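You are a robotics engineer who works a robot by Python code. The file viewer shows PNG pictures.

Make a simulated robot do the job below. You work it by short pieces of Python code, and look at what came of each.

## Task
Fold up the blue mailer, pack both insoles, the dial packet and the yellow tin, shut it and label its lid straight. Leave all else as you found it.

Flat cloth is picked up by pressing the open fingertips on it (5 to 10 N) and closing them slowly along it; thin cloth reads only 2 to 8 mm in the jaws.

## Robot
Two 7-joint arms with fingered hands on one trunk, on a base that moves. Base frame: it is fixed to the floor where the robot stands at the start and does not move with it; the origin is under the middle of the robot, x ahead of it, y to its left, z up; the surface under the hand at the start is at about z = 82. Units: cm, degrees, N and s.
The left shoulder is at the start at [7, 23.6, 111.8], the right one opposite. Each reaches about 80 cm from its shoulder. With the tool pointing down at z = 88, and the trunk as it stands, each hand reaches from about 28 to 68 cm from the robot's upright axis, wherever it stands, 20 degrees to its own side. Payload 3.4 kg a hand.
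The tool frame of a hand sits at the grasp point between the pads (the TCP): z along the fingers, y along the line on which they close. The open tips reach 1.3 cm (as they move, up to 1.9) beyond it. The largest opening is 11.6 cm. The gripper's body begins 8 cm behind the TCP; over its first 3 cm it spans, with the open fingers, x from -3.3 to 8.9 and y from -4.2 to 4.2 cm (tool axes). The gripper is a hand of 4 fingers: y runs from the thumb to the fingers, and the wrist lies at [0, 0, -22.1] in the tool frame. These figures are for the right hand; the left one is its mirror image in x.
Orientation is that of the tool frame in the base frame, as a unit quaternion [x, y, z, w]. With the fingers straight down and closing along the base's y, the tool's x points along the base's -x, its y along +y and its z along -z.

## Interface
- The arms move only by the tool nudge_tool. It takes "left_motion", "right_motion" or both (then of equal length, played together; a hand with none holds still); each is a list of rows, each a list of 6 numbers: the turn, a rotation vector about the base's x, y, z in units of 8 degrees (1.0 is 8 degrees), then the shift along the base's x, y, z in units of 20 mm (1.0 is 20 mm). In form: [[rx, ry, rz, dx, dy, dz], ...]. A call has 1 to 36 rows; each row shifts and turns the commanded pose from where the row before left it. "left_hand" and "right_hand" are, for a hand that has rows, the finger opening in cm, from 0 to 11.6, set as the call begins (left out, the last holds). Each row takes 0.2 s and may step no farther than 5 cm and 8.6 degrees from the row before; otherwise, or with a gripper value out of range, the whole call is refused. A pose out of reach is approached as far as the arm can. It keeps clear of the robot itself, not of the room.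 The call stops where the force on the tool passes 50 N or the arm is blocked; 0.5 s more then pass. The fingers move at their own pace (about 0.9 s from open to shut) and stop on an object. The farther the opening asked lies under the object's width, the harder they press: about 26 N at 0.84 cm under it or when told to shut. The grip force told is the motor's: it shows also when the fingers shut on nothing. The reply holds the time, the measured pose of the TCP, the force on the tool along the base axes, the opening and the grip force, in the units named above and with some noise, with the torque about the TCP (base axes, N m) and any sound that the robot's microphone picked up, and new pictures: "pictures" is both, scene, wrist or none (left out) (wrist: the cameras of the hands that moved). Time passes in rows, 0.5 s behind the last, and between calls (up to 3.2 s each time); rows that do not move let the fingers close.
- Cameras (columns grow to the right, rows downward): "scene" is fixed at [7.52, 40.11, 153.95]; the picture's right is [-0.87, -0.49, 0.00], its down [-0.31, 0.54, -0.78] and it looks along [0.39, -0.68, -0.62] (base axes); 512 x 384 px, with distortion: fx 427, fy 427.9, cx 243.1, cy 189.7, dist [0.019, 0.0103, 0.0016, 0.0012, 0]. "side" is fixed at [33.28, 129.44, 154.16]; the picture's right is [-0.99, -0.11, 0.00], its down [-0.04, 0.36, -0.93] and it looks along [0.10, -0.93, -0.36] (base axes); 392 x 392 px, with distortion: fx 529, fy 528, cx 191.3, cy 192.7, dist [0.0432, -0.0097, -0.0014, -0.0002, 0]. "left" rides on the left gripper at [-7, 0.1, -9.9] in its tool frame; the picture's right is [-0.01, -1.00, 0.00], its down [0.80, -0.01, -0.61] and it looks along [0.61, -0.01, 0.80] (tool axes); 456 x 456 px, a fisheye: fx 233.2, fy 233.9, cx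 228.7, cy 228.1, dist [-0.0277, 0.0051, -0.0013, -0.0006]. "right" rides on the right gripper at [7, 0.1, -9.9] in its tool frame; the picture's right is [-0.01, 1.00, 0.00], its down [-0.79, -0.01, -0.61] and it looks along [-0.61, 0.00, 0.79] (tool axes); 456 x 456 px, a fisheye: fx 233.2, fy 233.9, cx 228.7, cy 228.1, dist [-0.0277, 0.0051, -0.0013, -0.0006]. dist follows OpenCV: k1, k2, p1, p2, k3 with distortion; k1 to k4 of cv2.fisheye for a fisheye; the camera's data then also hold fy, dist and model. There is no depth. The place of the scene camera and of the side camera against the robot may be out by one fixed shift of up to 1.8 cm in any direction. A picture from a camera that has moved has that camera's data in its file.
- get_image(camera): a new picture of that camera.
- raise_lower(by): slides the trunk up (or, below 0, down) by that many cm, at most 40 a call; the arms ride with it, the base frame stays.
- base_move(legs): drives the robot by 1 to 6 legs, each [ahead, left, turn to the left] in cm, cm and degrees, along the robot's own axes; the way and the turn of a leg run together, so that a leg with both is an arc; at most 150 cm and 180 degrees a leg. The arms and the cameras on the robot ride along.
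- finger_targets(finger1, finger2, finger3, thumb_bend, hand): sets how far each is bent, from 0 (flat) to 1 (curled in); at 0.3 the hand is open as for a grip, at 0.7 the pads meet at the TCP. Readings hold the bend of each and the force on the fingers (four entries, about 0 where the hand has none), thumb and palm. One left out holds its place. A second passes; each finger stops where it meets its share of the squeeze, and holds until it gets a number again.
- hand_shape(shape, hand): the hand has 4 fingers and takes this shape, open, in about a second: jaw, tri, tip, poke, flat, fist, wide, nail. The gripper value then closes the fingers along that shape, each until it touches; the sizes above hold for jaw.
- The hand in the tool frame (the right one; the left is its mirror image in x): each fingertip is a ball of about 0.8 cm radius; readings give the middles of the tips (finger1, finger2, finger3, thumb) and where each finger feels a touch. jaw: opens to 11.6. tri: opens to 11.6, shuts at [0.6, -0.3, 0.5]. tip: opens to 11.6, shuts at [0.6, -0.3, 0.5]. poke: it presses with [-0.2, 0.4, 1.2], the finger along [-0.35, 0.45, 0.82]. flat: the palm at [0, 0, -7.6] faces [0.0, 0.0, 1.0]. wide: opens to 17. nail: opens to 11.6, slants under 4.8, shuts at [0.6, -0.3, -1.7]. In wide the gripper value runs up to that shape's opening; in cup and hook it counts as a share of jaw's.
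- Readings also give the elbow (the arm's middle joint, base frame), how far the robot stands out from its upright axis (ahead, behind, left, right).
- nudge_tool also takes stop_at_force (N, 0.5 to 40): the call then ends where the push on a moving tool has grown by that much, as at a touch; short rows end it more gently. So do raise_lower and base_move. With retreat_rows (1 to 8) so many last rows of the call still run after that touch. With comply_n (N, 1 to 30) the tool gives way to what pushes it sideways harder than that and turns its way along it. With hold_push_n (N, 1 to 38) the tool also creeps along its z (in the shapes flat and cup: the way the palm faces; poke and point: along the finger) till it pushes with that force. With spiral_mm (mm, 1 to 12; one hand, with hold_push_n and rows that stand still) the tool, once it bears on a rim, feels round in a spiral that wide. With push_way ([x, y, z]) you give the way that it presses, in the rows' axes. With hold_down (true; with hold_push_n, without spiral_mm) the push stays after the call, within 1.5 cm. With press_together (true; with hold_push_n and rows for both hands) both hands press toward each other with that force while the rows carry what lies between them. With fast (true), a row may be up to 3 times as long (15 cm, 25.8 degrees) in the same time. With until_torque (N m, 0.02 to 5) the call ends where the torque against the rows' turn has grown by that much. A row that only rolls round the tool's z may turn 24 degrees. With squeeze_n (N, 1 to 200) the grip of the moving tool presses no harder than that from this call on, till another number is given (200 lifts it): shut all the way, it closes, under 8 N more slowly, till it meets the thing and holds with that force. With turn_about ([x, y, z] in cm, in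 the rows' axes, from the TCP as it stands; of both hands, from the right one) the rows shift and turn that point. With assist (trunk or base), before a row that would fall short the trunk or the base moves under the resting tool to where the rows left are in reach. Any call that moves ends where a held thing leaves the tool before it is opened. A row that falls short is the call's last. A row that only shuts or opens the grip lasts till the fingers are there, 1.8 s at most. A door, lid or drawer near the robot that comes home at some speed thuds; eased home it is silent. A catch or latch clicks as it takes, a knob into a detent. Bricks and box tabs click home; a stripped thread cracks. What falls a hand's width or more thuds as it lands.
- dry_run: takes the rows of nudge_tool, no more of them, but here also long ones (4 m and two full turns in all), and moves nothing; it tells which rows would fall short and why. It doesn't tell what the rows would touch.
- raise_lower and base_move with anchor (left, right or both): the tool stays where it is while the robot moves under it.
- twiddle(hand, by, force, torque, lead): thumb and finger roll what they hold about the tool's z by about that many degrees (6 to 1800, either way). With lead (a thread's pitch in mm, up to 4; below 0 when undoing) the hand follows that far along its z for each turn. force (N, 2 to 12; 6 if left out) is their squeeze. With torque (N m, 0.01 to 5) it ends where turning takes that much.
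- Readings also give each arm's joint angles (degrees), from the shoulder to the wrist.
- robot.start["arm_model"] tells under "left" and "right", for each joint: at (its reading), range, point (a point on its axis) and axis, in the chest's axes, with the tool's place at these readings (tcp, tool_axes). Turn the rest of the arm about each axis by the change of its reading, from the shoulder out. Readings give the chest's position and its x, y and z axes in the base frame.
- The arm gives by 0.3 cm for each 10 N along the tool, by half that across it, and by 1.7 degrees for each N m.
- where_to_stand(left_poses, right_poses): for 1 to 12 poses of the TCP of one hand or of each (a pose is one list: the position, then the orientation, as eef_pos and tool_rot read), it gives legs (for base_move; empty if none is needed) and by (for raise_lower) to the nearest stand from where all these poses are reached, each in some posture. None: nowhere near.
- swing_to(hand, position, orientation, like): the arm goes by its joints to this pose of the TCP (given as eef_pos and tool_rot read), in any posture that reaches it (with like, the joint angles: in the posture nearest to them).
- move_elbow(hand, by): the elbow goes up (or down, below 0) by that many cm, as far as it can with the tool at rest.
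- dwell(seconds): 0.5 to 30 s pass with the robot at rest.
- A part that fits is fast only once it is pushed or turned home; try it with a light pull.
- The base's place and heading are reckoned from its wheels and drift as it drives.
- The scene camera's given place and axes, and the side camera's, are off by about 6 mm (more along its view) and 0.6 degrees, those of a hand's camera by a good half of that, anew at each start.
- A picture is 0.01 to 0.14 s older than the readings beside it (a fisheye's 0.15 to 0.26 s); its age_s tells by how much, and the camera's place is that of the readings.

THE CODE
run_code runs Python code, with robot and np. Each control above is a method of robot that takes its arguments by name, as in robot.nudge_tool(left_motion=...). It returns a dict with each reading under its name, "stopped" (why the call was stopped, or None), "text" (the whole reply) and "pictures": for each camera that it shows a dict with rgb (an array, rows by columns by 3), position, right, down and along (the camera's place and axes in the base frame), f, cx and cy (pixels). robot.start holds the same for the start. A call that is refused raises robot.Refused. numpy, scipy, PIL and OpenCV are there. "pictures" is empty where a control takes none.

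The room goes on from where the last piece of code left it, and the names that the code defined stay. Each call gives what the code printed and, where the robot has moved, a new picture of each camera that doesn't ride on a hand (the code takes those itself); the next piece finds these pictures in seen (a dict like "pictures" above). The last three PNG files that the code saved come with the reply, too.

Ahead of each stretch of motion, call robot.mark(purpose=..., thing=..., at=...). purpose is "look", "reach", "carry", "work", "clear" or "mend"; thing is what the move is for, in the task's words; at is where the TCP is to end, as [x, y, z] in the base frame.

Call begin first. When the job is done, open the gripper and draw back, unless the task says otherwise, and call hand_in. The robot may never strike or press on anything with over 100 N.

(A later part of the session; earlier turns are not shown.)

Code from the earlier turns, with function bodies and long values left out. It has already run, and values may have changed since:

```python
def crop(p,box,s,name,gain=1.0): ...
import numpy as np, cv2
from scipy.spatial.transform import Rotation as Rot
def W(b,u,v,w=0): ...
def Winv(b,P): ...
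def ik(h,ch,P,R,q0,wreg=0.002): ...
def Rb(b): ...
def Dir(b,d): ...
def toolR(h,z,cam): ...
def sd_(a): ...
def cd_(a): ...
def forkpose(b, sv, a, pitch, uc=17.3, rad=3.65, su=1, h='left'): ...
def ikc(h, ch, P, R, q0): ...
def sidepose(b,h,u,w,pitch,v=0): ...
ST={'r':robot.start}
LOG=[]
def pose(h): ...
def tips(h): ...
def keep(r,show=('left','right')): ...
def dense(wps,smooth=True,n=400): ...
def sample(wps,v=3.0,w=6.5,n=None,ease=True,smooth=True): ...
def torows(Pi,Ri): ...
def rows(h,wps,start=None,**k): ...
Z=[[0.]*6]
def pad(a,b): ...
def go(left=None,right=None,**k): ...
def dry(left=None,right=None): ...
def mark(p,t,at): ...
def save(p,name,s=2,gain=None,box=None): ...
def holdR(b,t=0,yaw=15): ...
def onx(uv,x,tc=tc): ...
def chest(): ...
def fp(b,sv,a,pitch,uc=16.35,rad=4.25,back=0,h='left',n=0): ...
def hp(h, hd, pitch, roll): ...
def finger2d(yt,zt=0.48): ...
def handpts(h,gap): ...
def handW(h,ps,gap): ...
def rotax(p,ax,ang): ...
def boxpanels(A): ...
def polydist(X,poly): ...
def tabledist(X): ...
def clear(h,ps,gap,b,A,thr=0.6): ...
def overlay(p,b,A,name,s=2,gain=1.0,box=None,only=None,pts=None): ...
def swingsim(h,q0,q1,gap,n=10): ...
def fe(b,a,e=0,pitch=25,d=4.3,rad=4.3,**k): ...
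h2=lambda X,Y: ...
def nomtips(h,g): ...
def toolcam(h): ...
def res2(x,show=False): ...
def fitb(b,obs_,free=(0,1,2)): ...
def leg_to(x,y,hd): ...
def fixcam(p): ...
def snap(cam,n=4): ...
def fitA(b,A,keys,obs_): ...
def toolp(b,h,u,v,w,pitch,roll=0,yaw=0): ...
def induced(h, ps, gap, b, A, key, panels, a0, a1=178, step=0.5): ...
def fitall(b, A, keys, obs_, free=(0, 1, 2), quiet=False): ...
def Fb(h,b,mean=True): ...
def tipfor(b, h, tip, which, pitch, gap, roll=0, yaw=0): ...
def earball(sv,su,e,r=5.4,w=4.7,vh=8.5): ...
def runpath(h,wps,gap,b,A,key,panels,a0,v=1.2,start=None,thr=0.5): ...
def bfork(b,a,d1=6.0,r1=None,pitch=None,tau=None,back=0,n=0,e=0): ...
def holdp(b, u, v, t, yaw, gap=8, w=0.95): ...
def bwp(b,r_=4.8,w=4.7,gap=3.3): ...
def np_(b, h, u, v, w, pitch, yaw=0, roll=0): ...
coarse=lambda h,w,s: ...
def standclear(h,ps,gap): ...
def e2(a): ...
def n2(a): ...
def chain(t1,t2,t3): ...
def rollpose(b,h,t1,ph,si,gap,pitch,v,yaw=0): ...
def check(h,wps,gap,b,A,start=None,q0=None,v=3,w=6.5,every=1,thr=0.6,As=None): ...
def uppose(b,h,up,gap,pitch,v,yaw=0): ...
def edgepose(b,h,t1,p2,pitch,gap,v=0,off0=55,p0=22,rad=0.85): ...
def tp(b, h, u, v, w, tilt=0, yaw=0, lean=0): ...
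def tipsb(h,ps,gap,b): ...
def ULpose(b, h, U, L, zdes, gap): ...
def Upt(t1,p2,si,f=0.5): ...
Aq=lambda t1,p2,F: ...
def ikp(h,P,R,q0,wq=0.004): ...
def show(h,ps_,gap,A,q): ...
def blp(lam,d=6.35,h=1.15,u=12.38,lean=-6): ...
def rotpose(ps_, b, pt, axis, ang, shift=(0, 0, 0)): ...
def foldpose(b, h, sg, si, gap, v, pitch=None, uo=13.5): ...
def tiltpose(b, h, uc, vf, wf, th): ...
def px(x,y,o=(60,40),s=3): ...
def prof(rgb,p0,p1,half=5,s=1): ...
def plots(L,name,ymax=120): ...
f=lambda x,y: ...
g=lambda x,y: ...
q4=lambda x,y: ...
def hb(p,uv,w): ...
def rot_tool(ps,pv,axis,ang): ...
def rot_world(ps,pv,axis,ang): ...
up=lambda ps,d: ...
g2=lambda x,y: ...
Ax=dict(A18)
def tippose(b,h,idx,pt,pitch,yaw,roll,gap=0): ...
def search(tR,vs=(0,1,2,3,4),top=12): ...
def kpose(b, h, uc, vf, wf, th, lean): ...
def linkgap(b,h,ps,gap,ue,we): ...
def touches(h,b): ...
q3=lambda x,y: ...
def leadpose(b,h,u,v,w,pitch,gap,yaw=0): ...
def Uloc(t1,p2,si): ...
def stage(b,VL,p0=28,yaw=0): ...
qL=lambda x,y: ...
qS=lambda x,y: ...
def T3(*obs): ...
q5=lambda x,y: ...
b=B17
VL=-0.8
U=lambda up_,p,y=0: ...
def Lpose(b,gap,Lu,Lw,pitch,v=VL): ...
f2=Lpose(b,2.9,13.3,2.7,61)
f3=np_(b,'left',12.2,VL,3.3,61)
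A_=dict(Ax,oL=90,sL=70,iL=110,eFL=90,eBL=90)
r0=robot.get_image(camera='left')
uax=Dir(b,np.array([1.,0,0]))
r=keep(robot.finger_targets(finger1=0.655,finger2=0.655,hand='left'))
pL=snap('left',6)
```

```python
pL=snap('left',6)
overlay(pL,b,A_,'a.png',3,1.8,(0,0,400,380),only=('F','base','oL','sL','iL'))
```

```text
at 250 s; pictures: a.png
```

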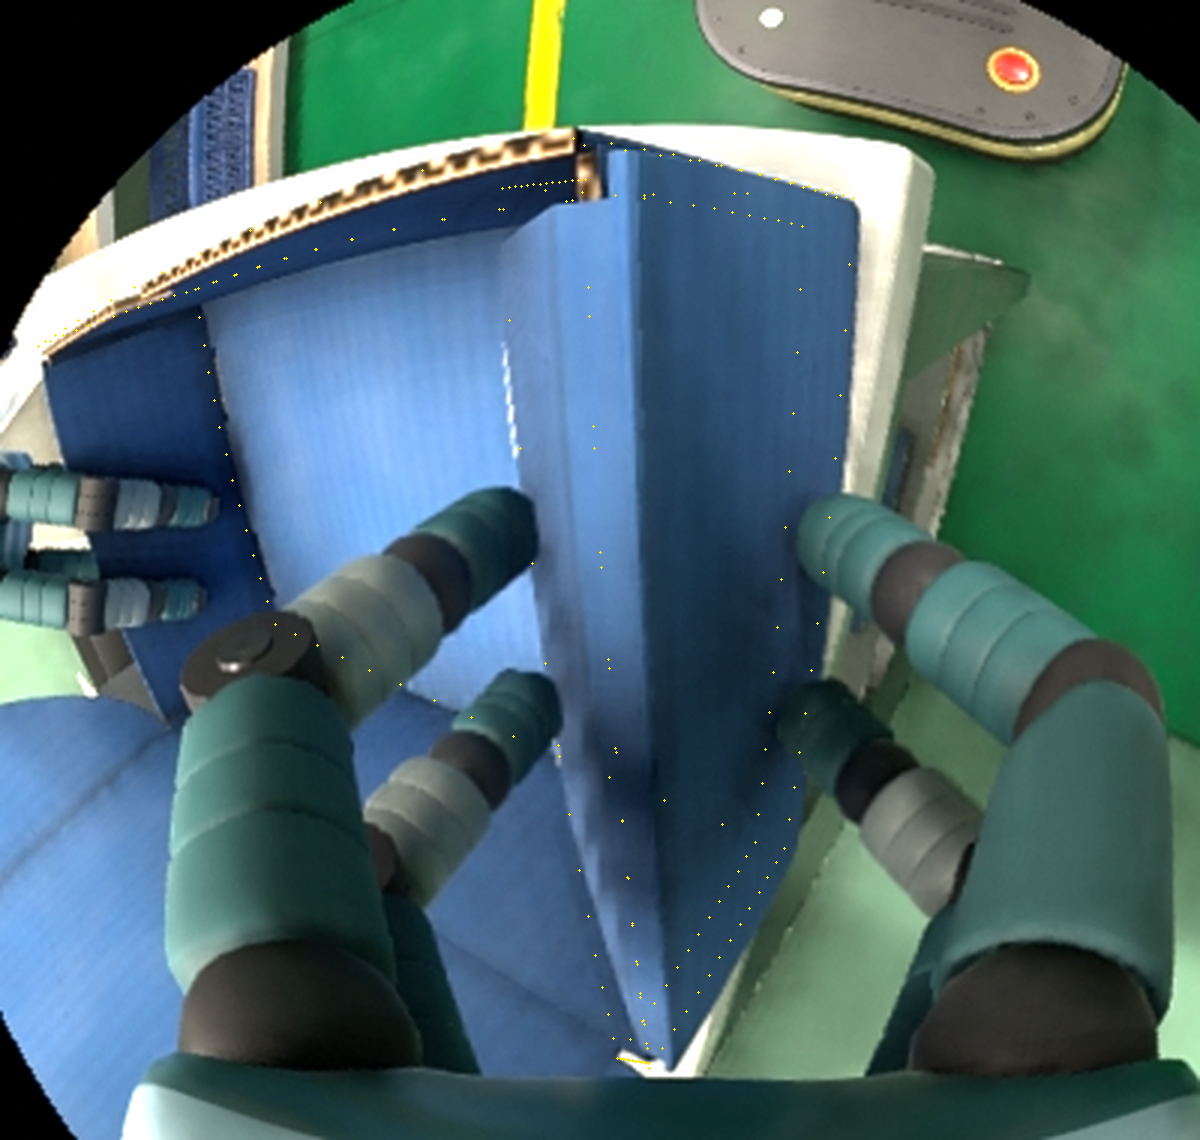

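```python
f4=np_(b,'left',13.05,VL,3.2,61)
mark('work','blue mailer, left side wall',f4[0])
r=go(left=rows('left',[f4],n=3,ease=False))
print(Winv(b,tips('left')).round(2),touches('left',b))
pL=snap('left',6)
overlay(pL,b,A_,'a.png',3,1.8,(0,0,400,380),only=('F','base','oL','sL','iL'))
```

```text
t 251.1 stopped: None
  | left joints allow a turn about the tool's z of: [130.0, -210.0]
  | stops so far: 1
  left P [55.24, 16.02, 85.73] F [-1.6, -4.5, -0.5] T [0.01, 0.02, -0.01] gap 4.19 grip 2.1 ff [2.0, 2.2, 0.1, 0.0, 0.0, 0.0] q [53.8, 77.9, -64.7, 125.1, 95.1, -61.5, -37.2]
    left_touch [[-1.9, 2.42, 0.58], [1.81, 2.34, 0.55], None, None]
  right P [53.75, -9.59, 85.57] F [-1.4, 0.1, 15.4] T [-0.19, 0.17, -0.12] gap 1.08 grip 25.6 ff [27.9, 26.4, 26.5, 0.0, 25.7, 0.0] q [58.7, 47.6, -71.3, 117.6, -119.3, 59.3, 140.7]
    right_touch [[1.81, 0.92, 0.14], [-1.93, 0.92, 0.22], [-1.83, -0.14, 0.23], [1.86, -0.22, 0.24]]
[[ 9.99 -2.73  4.41]
 [10.08  1.05  4.56]
 [14.8   1.01  2.27]
 [15.12 -2.69  2.04]] [(0, [10.59, -2.77, 4.26], [0.6, -0.04, -0.15]), (1, [10.68, 0.94, 4.27], [0.6, -0.11, -0.29])]
at 251 s; pictures: scene, side, a.png
```

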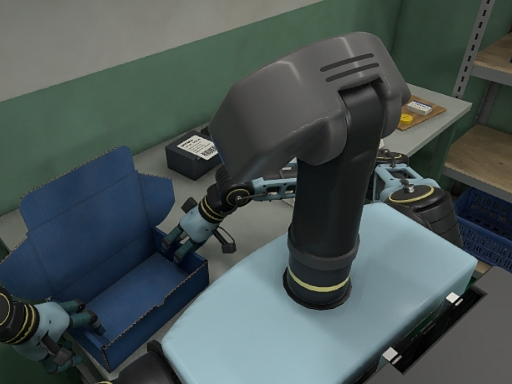

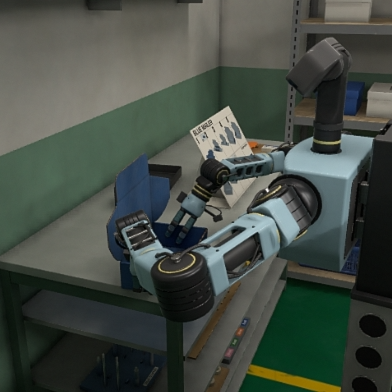

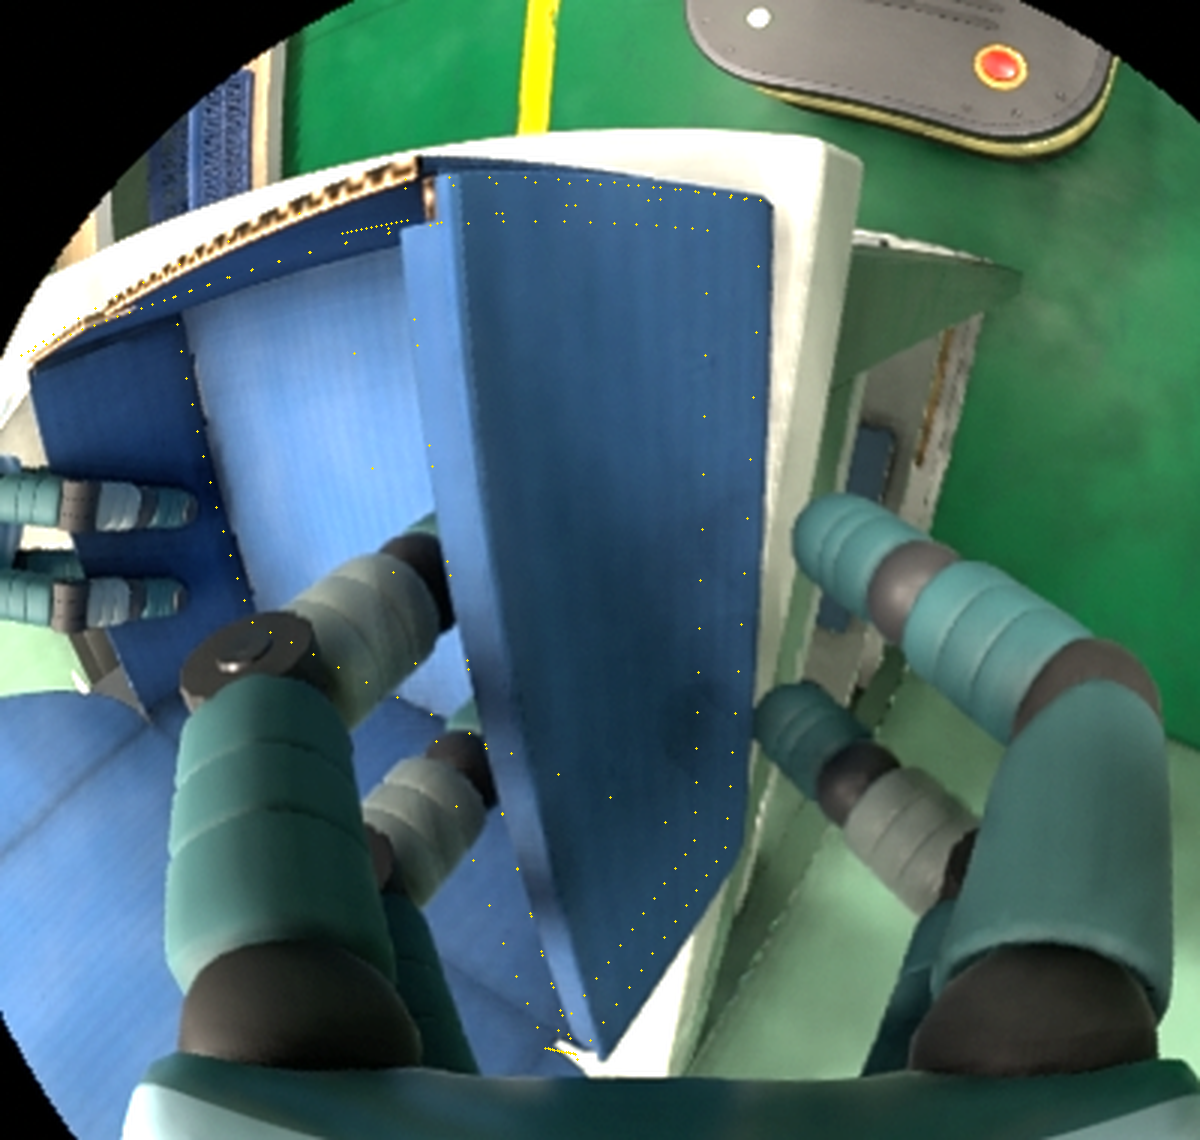

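```python
f5=np_(b,'left',12.5,VL,3.15,60)
r=go(left=rows('left',[f5],start=f4,n=2,ease=False)+Z*2,left_hand=0,squeeze_n=11)
print(Winv(b,tips('left')).round(2),touches('left',b))
pL=snap('left',6); pR=snap('right',8)
overlay(pL,b,A_,'a.png',3,1.8,(0,0,400,380),only=('F','base','oL','sL','iL'))
```

```text
t 252.5 stopped: None
  | left joints allow a turn about the tool's z of: [130.0, -210.0]
  | stops so far: 1
  left P [55.21, 15.78, 85.59] F [0.5, 3.5, -0.2] T [0.08, -0.01, 0.0] gap 1.93 grip 11.0 ff [2.1, 2.1, 3.5, 0.0, 3.1, 0.1] q [53.5, 77.4, -64.7, 124.8, 95.3, -61.0, -37.3]
    left_mean force [0.2, -1.05, 0.11]
    left_touch [[-1.82, 2.04, 0.29], [1.79, 2.0, 0.36], [1.9, -0.61, 0.67], [-1.74, -0.61, 0.72]]
  right P [53.75, -9.6, 85.57] F [-2.3, -1.4, 15.0] T [-0.07, 0.12, -0.13] gap 1.08 grip 26.1 ff [26.9, 25.6, 27.8, 0.0, 25.6, 0.0] q [58.7, 47.7, -71.3, 117.6, -119.3, 59.3, 140.6]
    right_mean force [-1.32, -0.66, 15.64]
    right_touch [[1.75, 0.86, 0.2], [-1.88, 0.89, 0.28], [-1.76, -0.09, 0.23], [1.89, -0.19, 0.29]]
[[10.19 -2.77  4.46]
 [10.22  1.02  4.42]
 [13.57  1.03  2.57]
 [13.49 -2.71  2.51]] [(0, [10.83, -2.68, 4.21], [0.64, 0.09, -0.25]), (1, [10.84, 0.93, 4.14], [0.62, -0.09, -0.28]), (2, [12.96, 1.04, 2.58], [-0.62, 0.0, 0.01]), (3, [12.92, -2.6, 2.53], [-0.58, 0.1, 0.02])]
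at 253 s; pictures: scene, side, a.png
```

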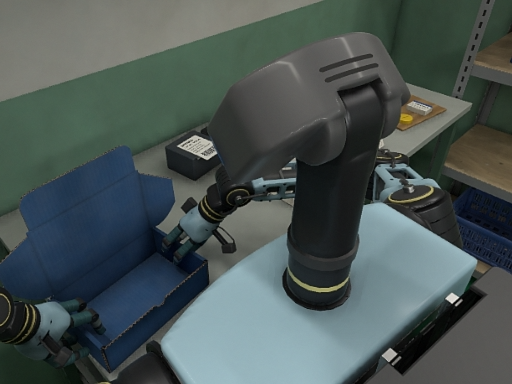

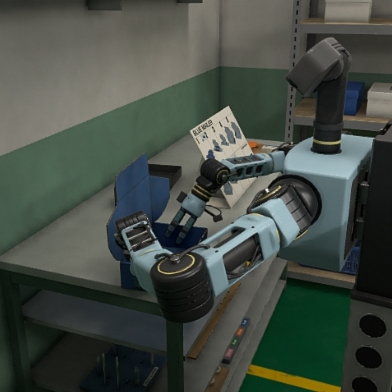

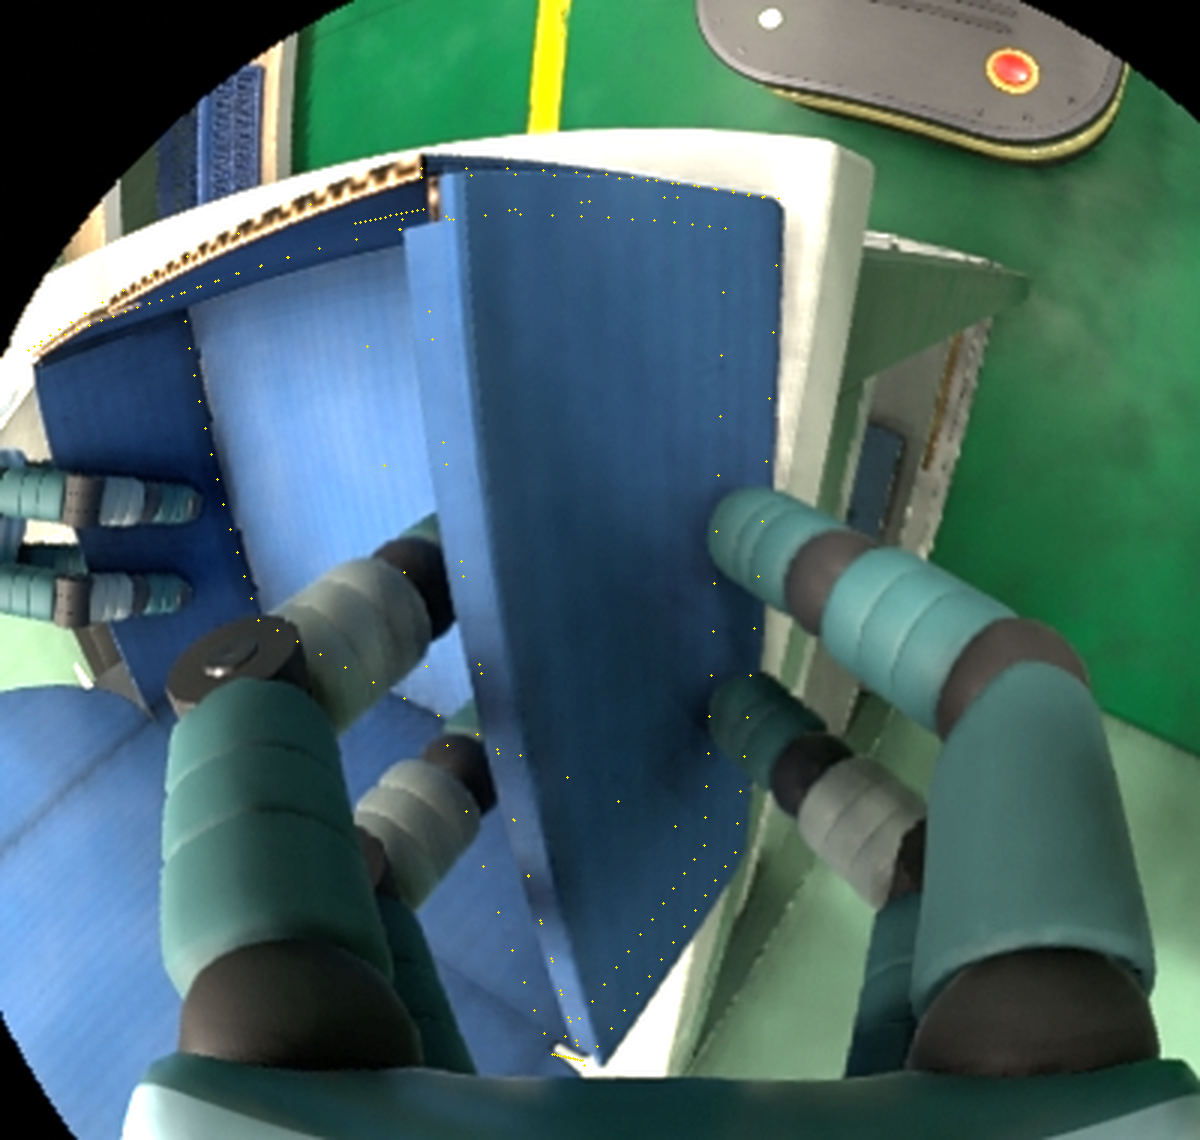

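```python
r=go(left=Z,left_hand=0,squeeze_n=200)
print(Winv(b,tips('left')).round(2),touches('left',b))
pL=snap('left',6); pR=snap('right',8)
overlay(pL,b,A_,'a.png',3,1.8,(0,0,400,380),only=('F','base','oL','sL','iL'))
```

```text
t 253.9 stopped: None
  | left joints allow a turn about the tool's z of: [130.0, -210.0]
  | stops so far: 1
  left P [55.22, 15.75, 85.64] F [-0.4, 3.0, 0.7] T [0.24, -0.07, 0.04] gap 1.96 grip 25.9 ff [21.5, 20.9, 22.6, 0.0, 19.5, 0.0] q [53.7, 77.3, -64.7, 125.0, 94.8, -61.3, -36.6]
    left_mean force [-0.09, 1.27, -0.03]
    left_touch [[-1.91, 1.94, 0.24], [1.87, 1.93, 0.23], [1.87, -0.64, 0.55], [-1.82, -0.54, 0.43]]
  right P [53.75, -9.62, 85.57] F [-2.8, -2.5, 14.9] T [-0.04, 0.13, -0.09] gap 1.08 grip 26.0 ff [27.0, 25.5, 27.9, 0.0, 25.6, 0.0] q [58.7, 47.8, -71.3, 117.6, -119.2, 59.1, 140.6]
    right_mean force [-1.89, -1.29, 15.57]
    right_touch [[1.82, 0.92, 0.19], [-1.88, 0.93, 0.3], [-1.8, -0.18, 0.23], [1.9, -0.16, 0.3]]
[[10.4  -2.76  4.42]
 [10.63  1.06  4.33]
 [13.48  1.05  2.76]
 [13.43 -2.71  2.84]] [(0, [10.91, -2.75, 4.25], [0.51, 0.01, -0.17]), (1, [10.94, 1.03, 4.26], [0.31, -0.03, -0.07]), (2, [13.02, 1.02, 2.72], [-0.46, -0.03, -0.04]), (3, [12.97, -2.67, 2.86], [-0.46, 0.04, 0.03])]
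at 254 s; pictures: scene, side, a.png
```

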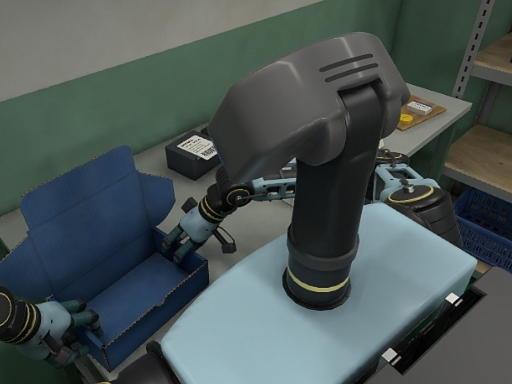

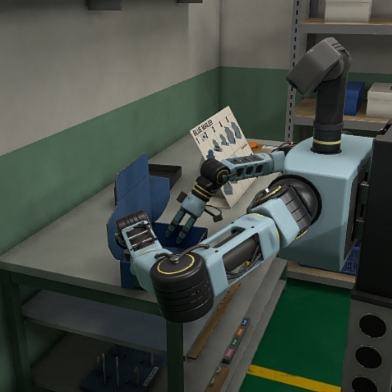

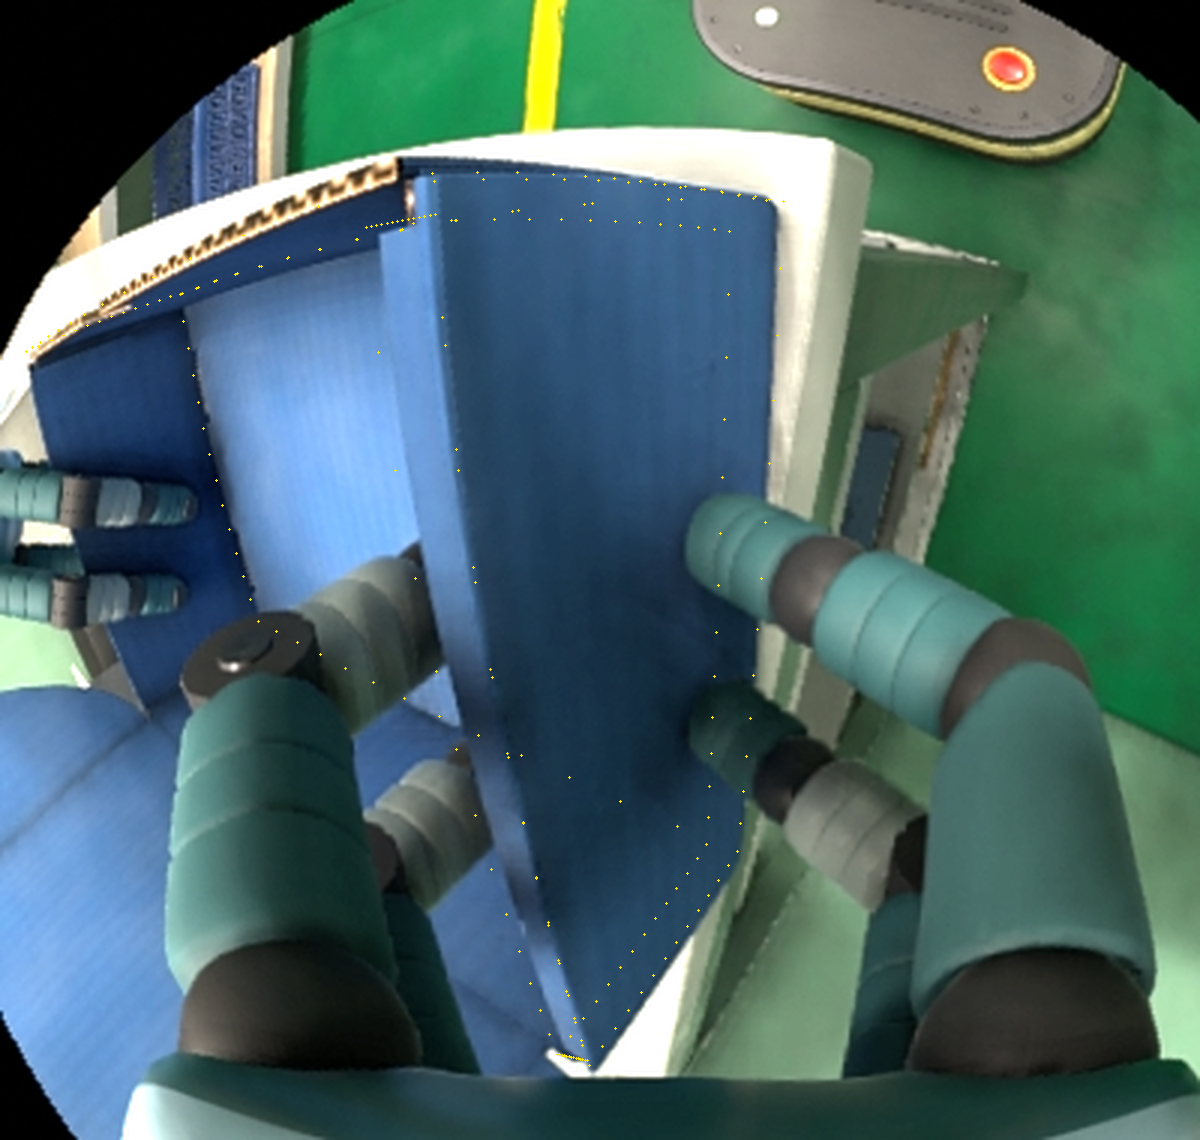

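```python
pR=snap('right',12); pS=snap('scene',12); pD=snap('side',6)
A_=dict(Ax,oL=90,sL=65,iL=95,eFL=90,eBL=90)
crop(pR,(330,60,456,260),7,'a.png',2.5); crop(pS,(30,270,150,384),9,'b.png',2.0); crop(pL,(100,30,200,130),9,'c.png',2.0)
```

```text
at 254 s; pictures: a.png, b.png, c.png
```

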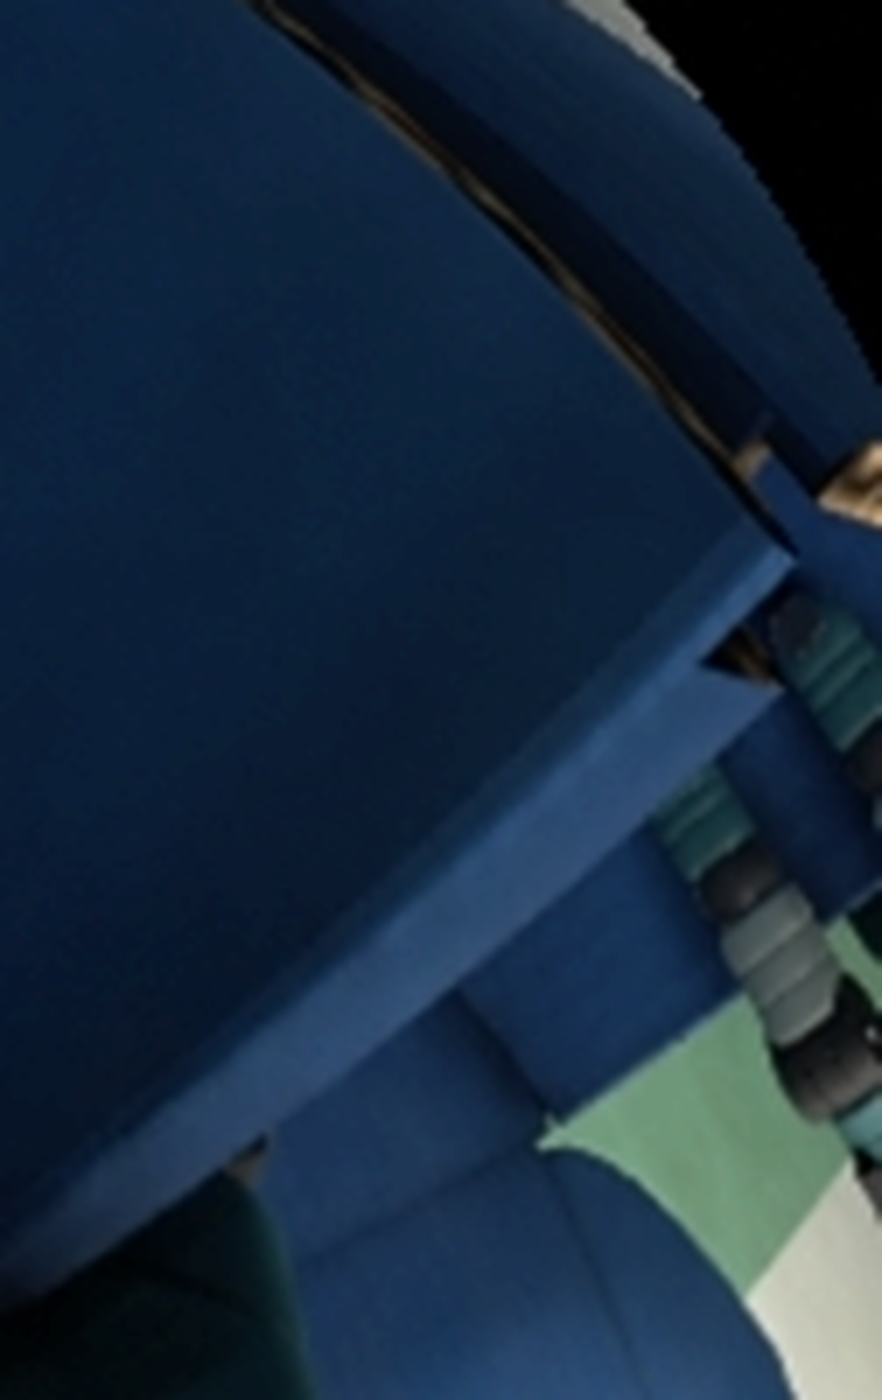

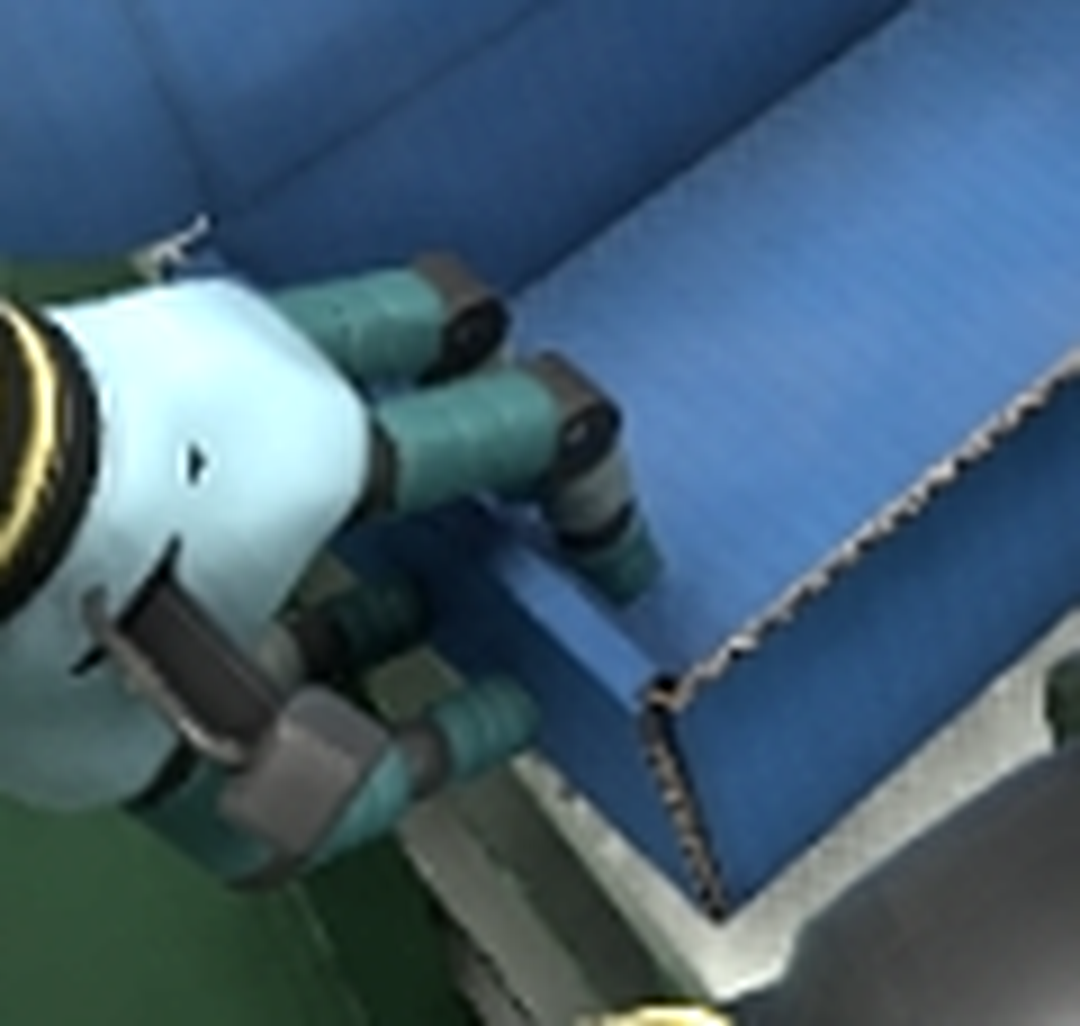

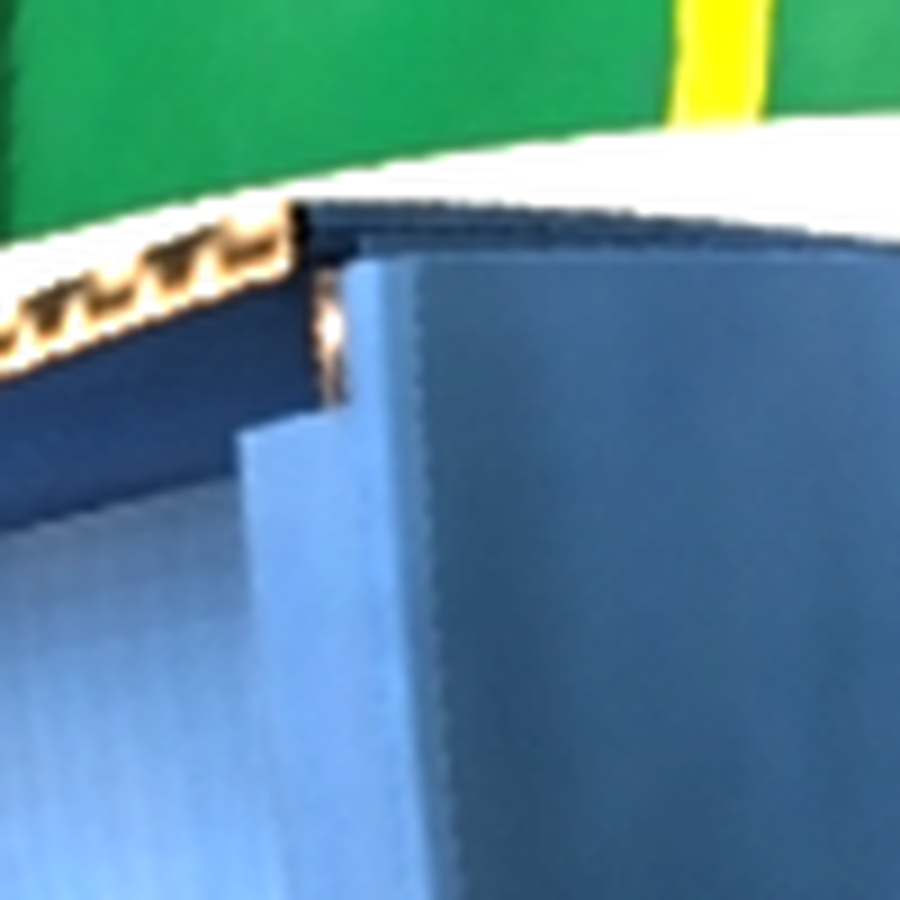

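```python
vax=Dir(b,np.array([0,1.,0]))
def rotb(ps,pt,ax,ang):
    R_=Rot.from_rotvec(np.radians(ang)*np.array(ax)).as_matrix(); return pt+R_@(ps[0]-pt),R_@ps[1]
piv=W(b,13.47,VL,2.75)
g1=rotb(f5,piv,vax,17); g2=rotb(f5,piv,vax,1)
print('pitch',np.degrees(np.arcsin(-g1[1][2,2])),Winv(b,g1[0]).round(2))
mark('mend','blue mailer, left side wall',g1[0])
r=go(left=rows('left',[g1],start=f5,n=3,ease=False),left_hand=0,squeeze_n=4)
print(Winv(b,tips('left')).round(2),touches('left',b))
pL=snap('left',6)
overlay(pL,b,A_,'a.png',3,1.8,(0,0,400,380),only=('F','base','oL','sL','iL'))
```

```text
pitch 77.0 [12.53 -0.8   3.32]
t 255.1 stopped: None
  | left joints allow a turn about the tool's z of: [150.0, -190.0]
  | stops so far: 1
  left P [55.28, 15.37, 85.66] F [0.1, 4.7, 2.7] T [-0.01, -0.01, 0.02] gap 1.87 grip 4.4 ff [2.1, 2.1, 4.5, 0.0, 3.1, 0.1] q [60.4, 65.3, -66.7, 124.3, 82.8, -81.3, -22.3]
    left_touch [[-1.9, 1.61, 0.43], [1.74, 1.62, 0.45], [1.89, -0.66, 0.59], [-1.78, -0.66, 0.65]]
  right P [53.8, -9.63, 85.64] F [-2.2, -2.2, 14.6] T [-0.17, 0.16, -0.05] gap 1.08 grip 26.0 ff [27.3, 26.4, 27.0, 0.1, 27.5, 0.0] q [58.7, 47.7, -71.3, 117.6, -119.3, 59.3, 140.6]
    right_touch [[1.82, 0.9, 0.24], [-1.89, 0.95, 0.23], [-1.87, -0.07, 0.15], [1.81, -0.2, 0.24]]
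[[10.02 -2.61  3.78]
 [ 9.99  1.27  3.77]
 [13.52  1.18  2.78]
 [13.42 -2.45  2.86]] [(0, [10.69, -2.62, 3.48], [0.67, -0.01, -0.3]), (1, [10.69, 1.02, 3.46], [0.7, -0.25, -0.31]), (2, [12.87, 1.16, 2.8], [-0.64, -0.02, 0.03]), (3, [12.85, -2.51, 2.75], [-0.57, -0.06, -0.11])]
at 255 s; pictures: scene, side, a.png
```

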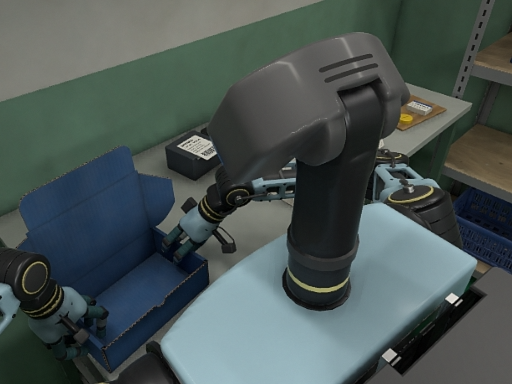

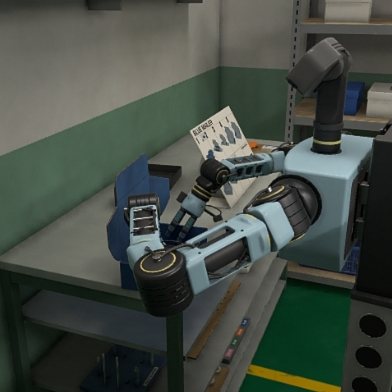

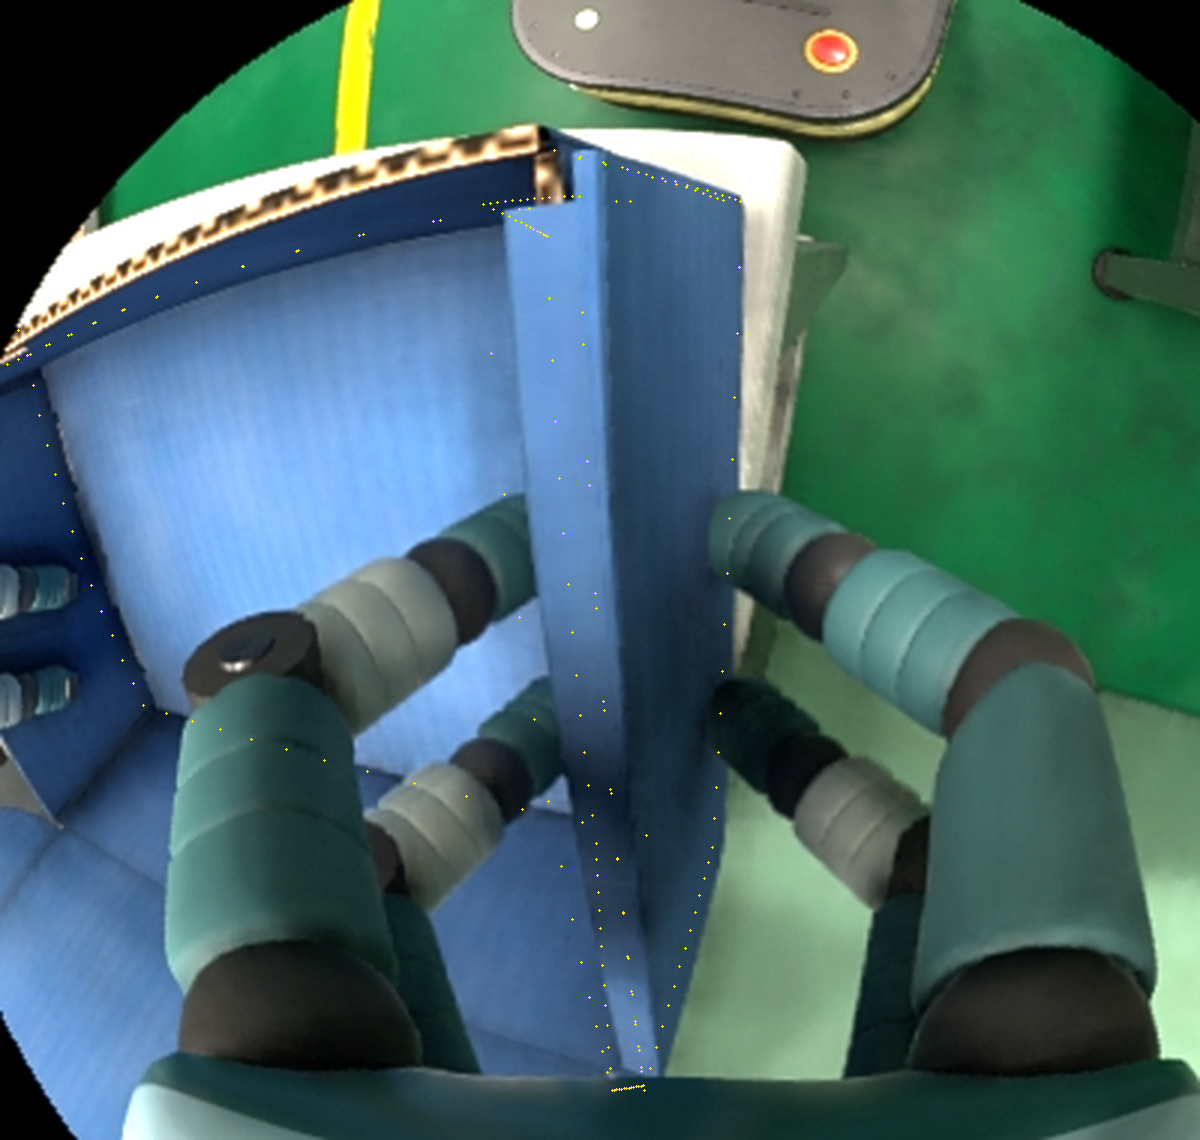

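```python
r=go(left=Z*3+rows('left',[g2],start=g1,n=5,ease=False)+Z*2,left_hand=0,squeeze_n=200)
print(Winv(b,tips('left')).round(2),touches('left',b))
pL=snap('left',6); pS=snap('scene',8)
overlay(pL,b,A_,'a.png',3,1.8,(0,0,400,380),only=('F','base','oL','sL','iL'))
crop(pS,(30,270,150,384),9,'b.png',2.0)
```

```text
t 257.3 stopped: None
  | left joints allow a turn about the tool's z of: [130.0, -200.0]
  | stops so far: 1
  left P [55.26, 15.85, 85.5] F [-0.5, 7.7, 0.2] T [0.58, -0.07, 0.1] gap 1.61 grip 26.1 ff [19.5, 19.1, 25.4, 0.0, 21.1, 0.0] q [53.1, 76.4, -63.5, 125.0, 93.5, -63.1, -35.0]
    left_mean force [1.04, 7.27, 0.18]
    left_touch [[-1.95, 1.17, 0.06], [1.85, 1.11, -0.03], [1.9, -0.21, 0.39], [-1.74, -0.15, 0.46]]
  right P [53.8, -9.76, 85.58] F [-3.1, -5.7, 15.3] T [-0.06, 0.18, -0.16] gap 1.11 grip 25.4 ff [26.0, 24.2, 27.8, 0.0, 27.0, 0.0] q [58.7, 47.9, -71.2, 117.5, -119.1, 59.2, 140.5]
    right_mean force [-2.87, -6.39, 15.39]
    right_touch [[1.71, 0.9, 0.24], [-2.0, 0.89, 0.33], [-1.75, -0.1, 0.22], [1.8, -0.23, 0.23]]
[[11.23 -2.7   3.83]
 [11.28  1.14  3.94]
 [13.23  1.05  2.97]
 [13.3  -2.64  3.17]] [(0, [11.75, -2.77, 3.87], [0.52, -0.07, 0.04]), (1, [11.88, 1.03, 3.92], [0.6, -0.11, -0.02]), (2, [12.85, 1.07, 2.93], [-0.39, 0.02, -0.04]), (3, [12.73, -2.57, 2.89], [-0.57, 0.08, -0.27])]
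at 257 s; pictures: scene, side, a.png, b.png
```

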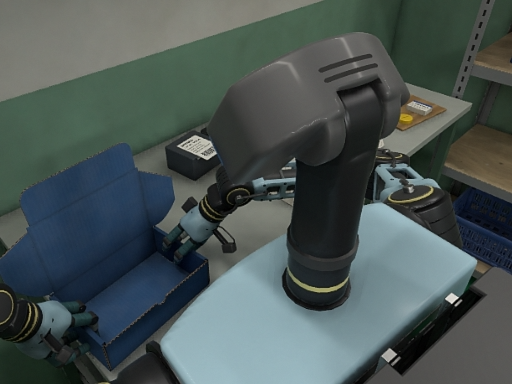

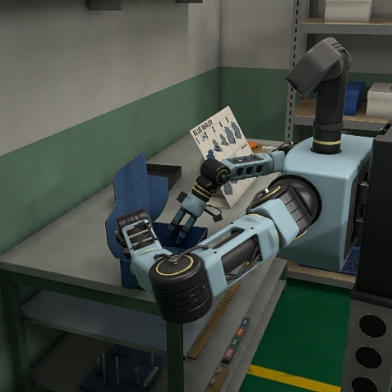

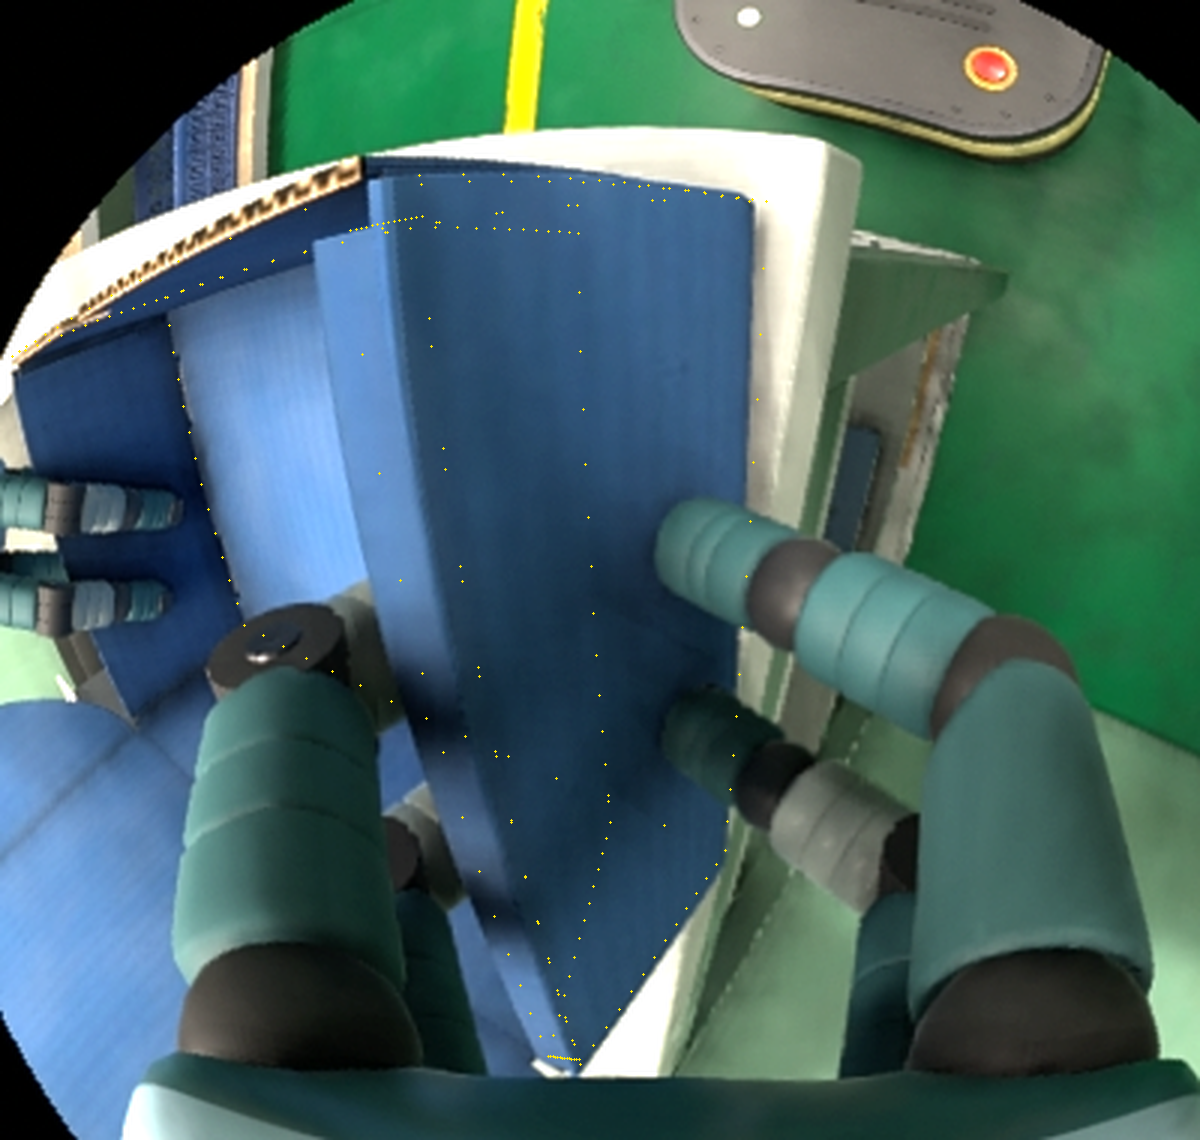

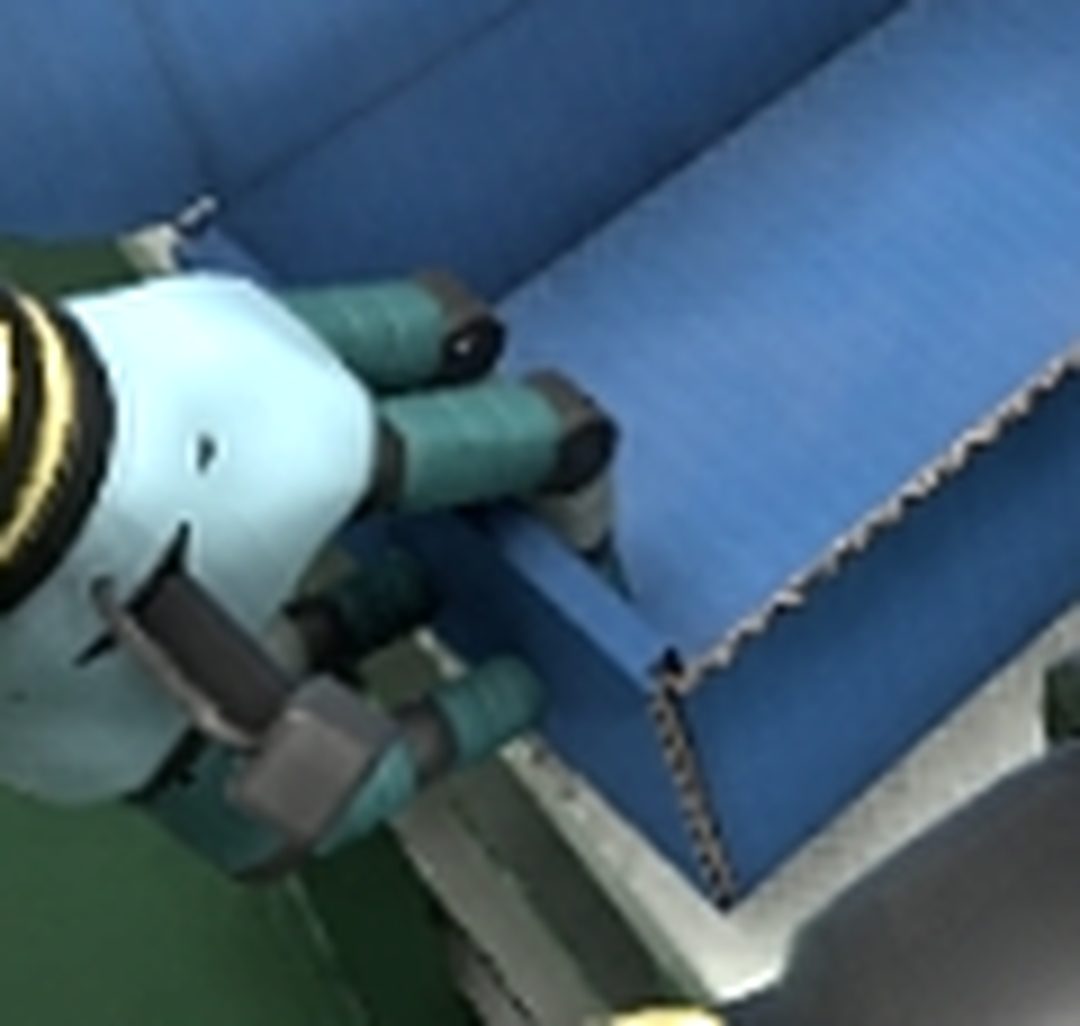

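```python
rr=[[0,0,0,*((0.08*uax+[0,0,-0.3])/2)]]*2+[[0,0,0,0,0,-0.09]]*10
mark('work','blue mailer, left tabs',pose('left')[0]+[0,0,-1.4])
r=go(left=rr,left_hand=0,squeeze_n=8,stop_at_force=36)
print(Winv(b,tips('left')).round(2),touches('left',b))
pL=snap('left',6)
overlay(pL,b,A_,'a.png',3,1.8,(0,0,400,380),only=('F','base','oL','sL'))
```

```text
t 260.3 stopped: None
  | left joints allow a turn about the tool's z of: [130.0, -210.0]
  | heard: click, click
  | stops so far: 1
  left P [55.23, 15.97, 84.14] F [1.4, 7.0, 19.9] T [0.17, -0.04, 0.14] gap 1.72 grip 8.1 ff [8.0, 7.8, 9.6, 0.0, 3.0, 0.0] q [50.7, 76.7, -64.5, 124.1, 92.5, -59.8, -37.1]
    left_touch [[-1.86, 3.59, -4.6], [1.77, 3.47, -4.55], [1.88, -0.04, 0.28], [-1.8, -0.1, 0.44]]
  right P [53.8, -9.73, 85.58] F [1.6, -2.9, 13.9] T [-0.16, 0.25, -0.18] gap 1.1 grip 26.3 ff [26.9, 24.3, 26.0, 0.0, 28.0, 0.0] q [58.8, 47.6, -71.3, 117.3, -119.3, 59.4, 140.6]
    right_touch [[1.78, 0.85, 0.23], [-1.97, 0.93, 0.28], [-1.84, -0.05, 0.14], [1.78, -0.25, 0.3]]
[[11.02 -2.78  2.77]
 [11.18  1.05  2.68]
 [13.4   1.04  1.78]
 [13.35 -2.66  1.6 ]] [(0, [12.01, -2.78, 7.76], [0.98, 0.0, 4.99]), (1, [12.11, 0.85, 7.68], [0.93, -0.2, 5.0]), (2, [12.85, 1.01, 1.76], [-0.55, -0.04, -0.02]), (3, [12.8, -2.67, 1.56], [-0.55, -0.02, -0.04])]
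at 260 s; pictures: scene, side, a.png
```

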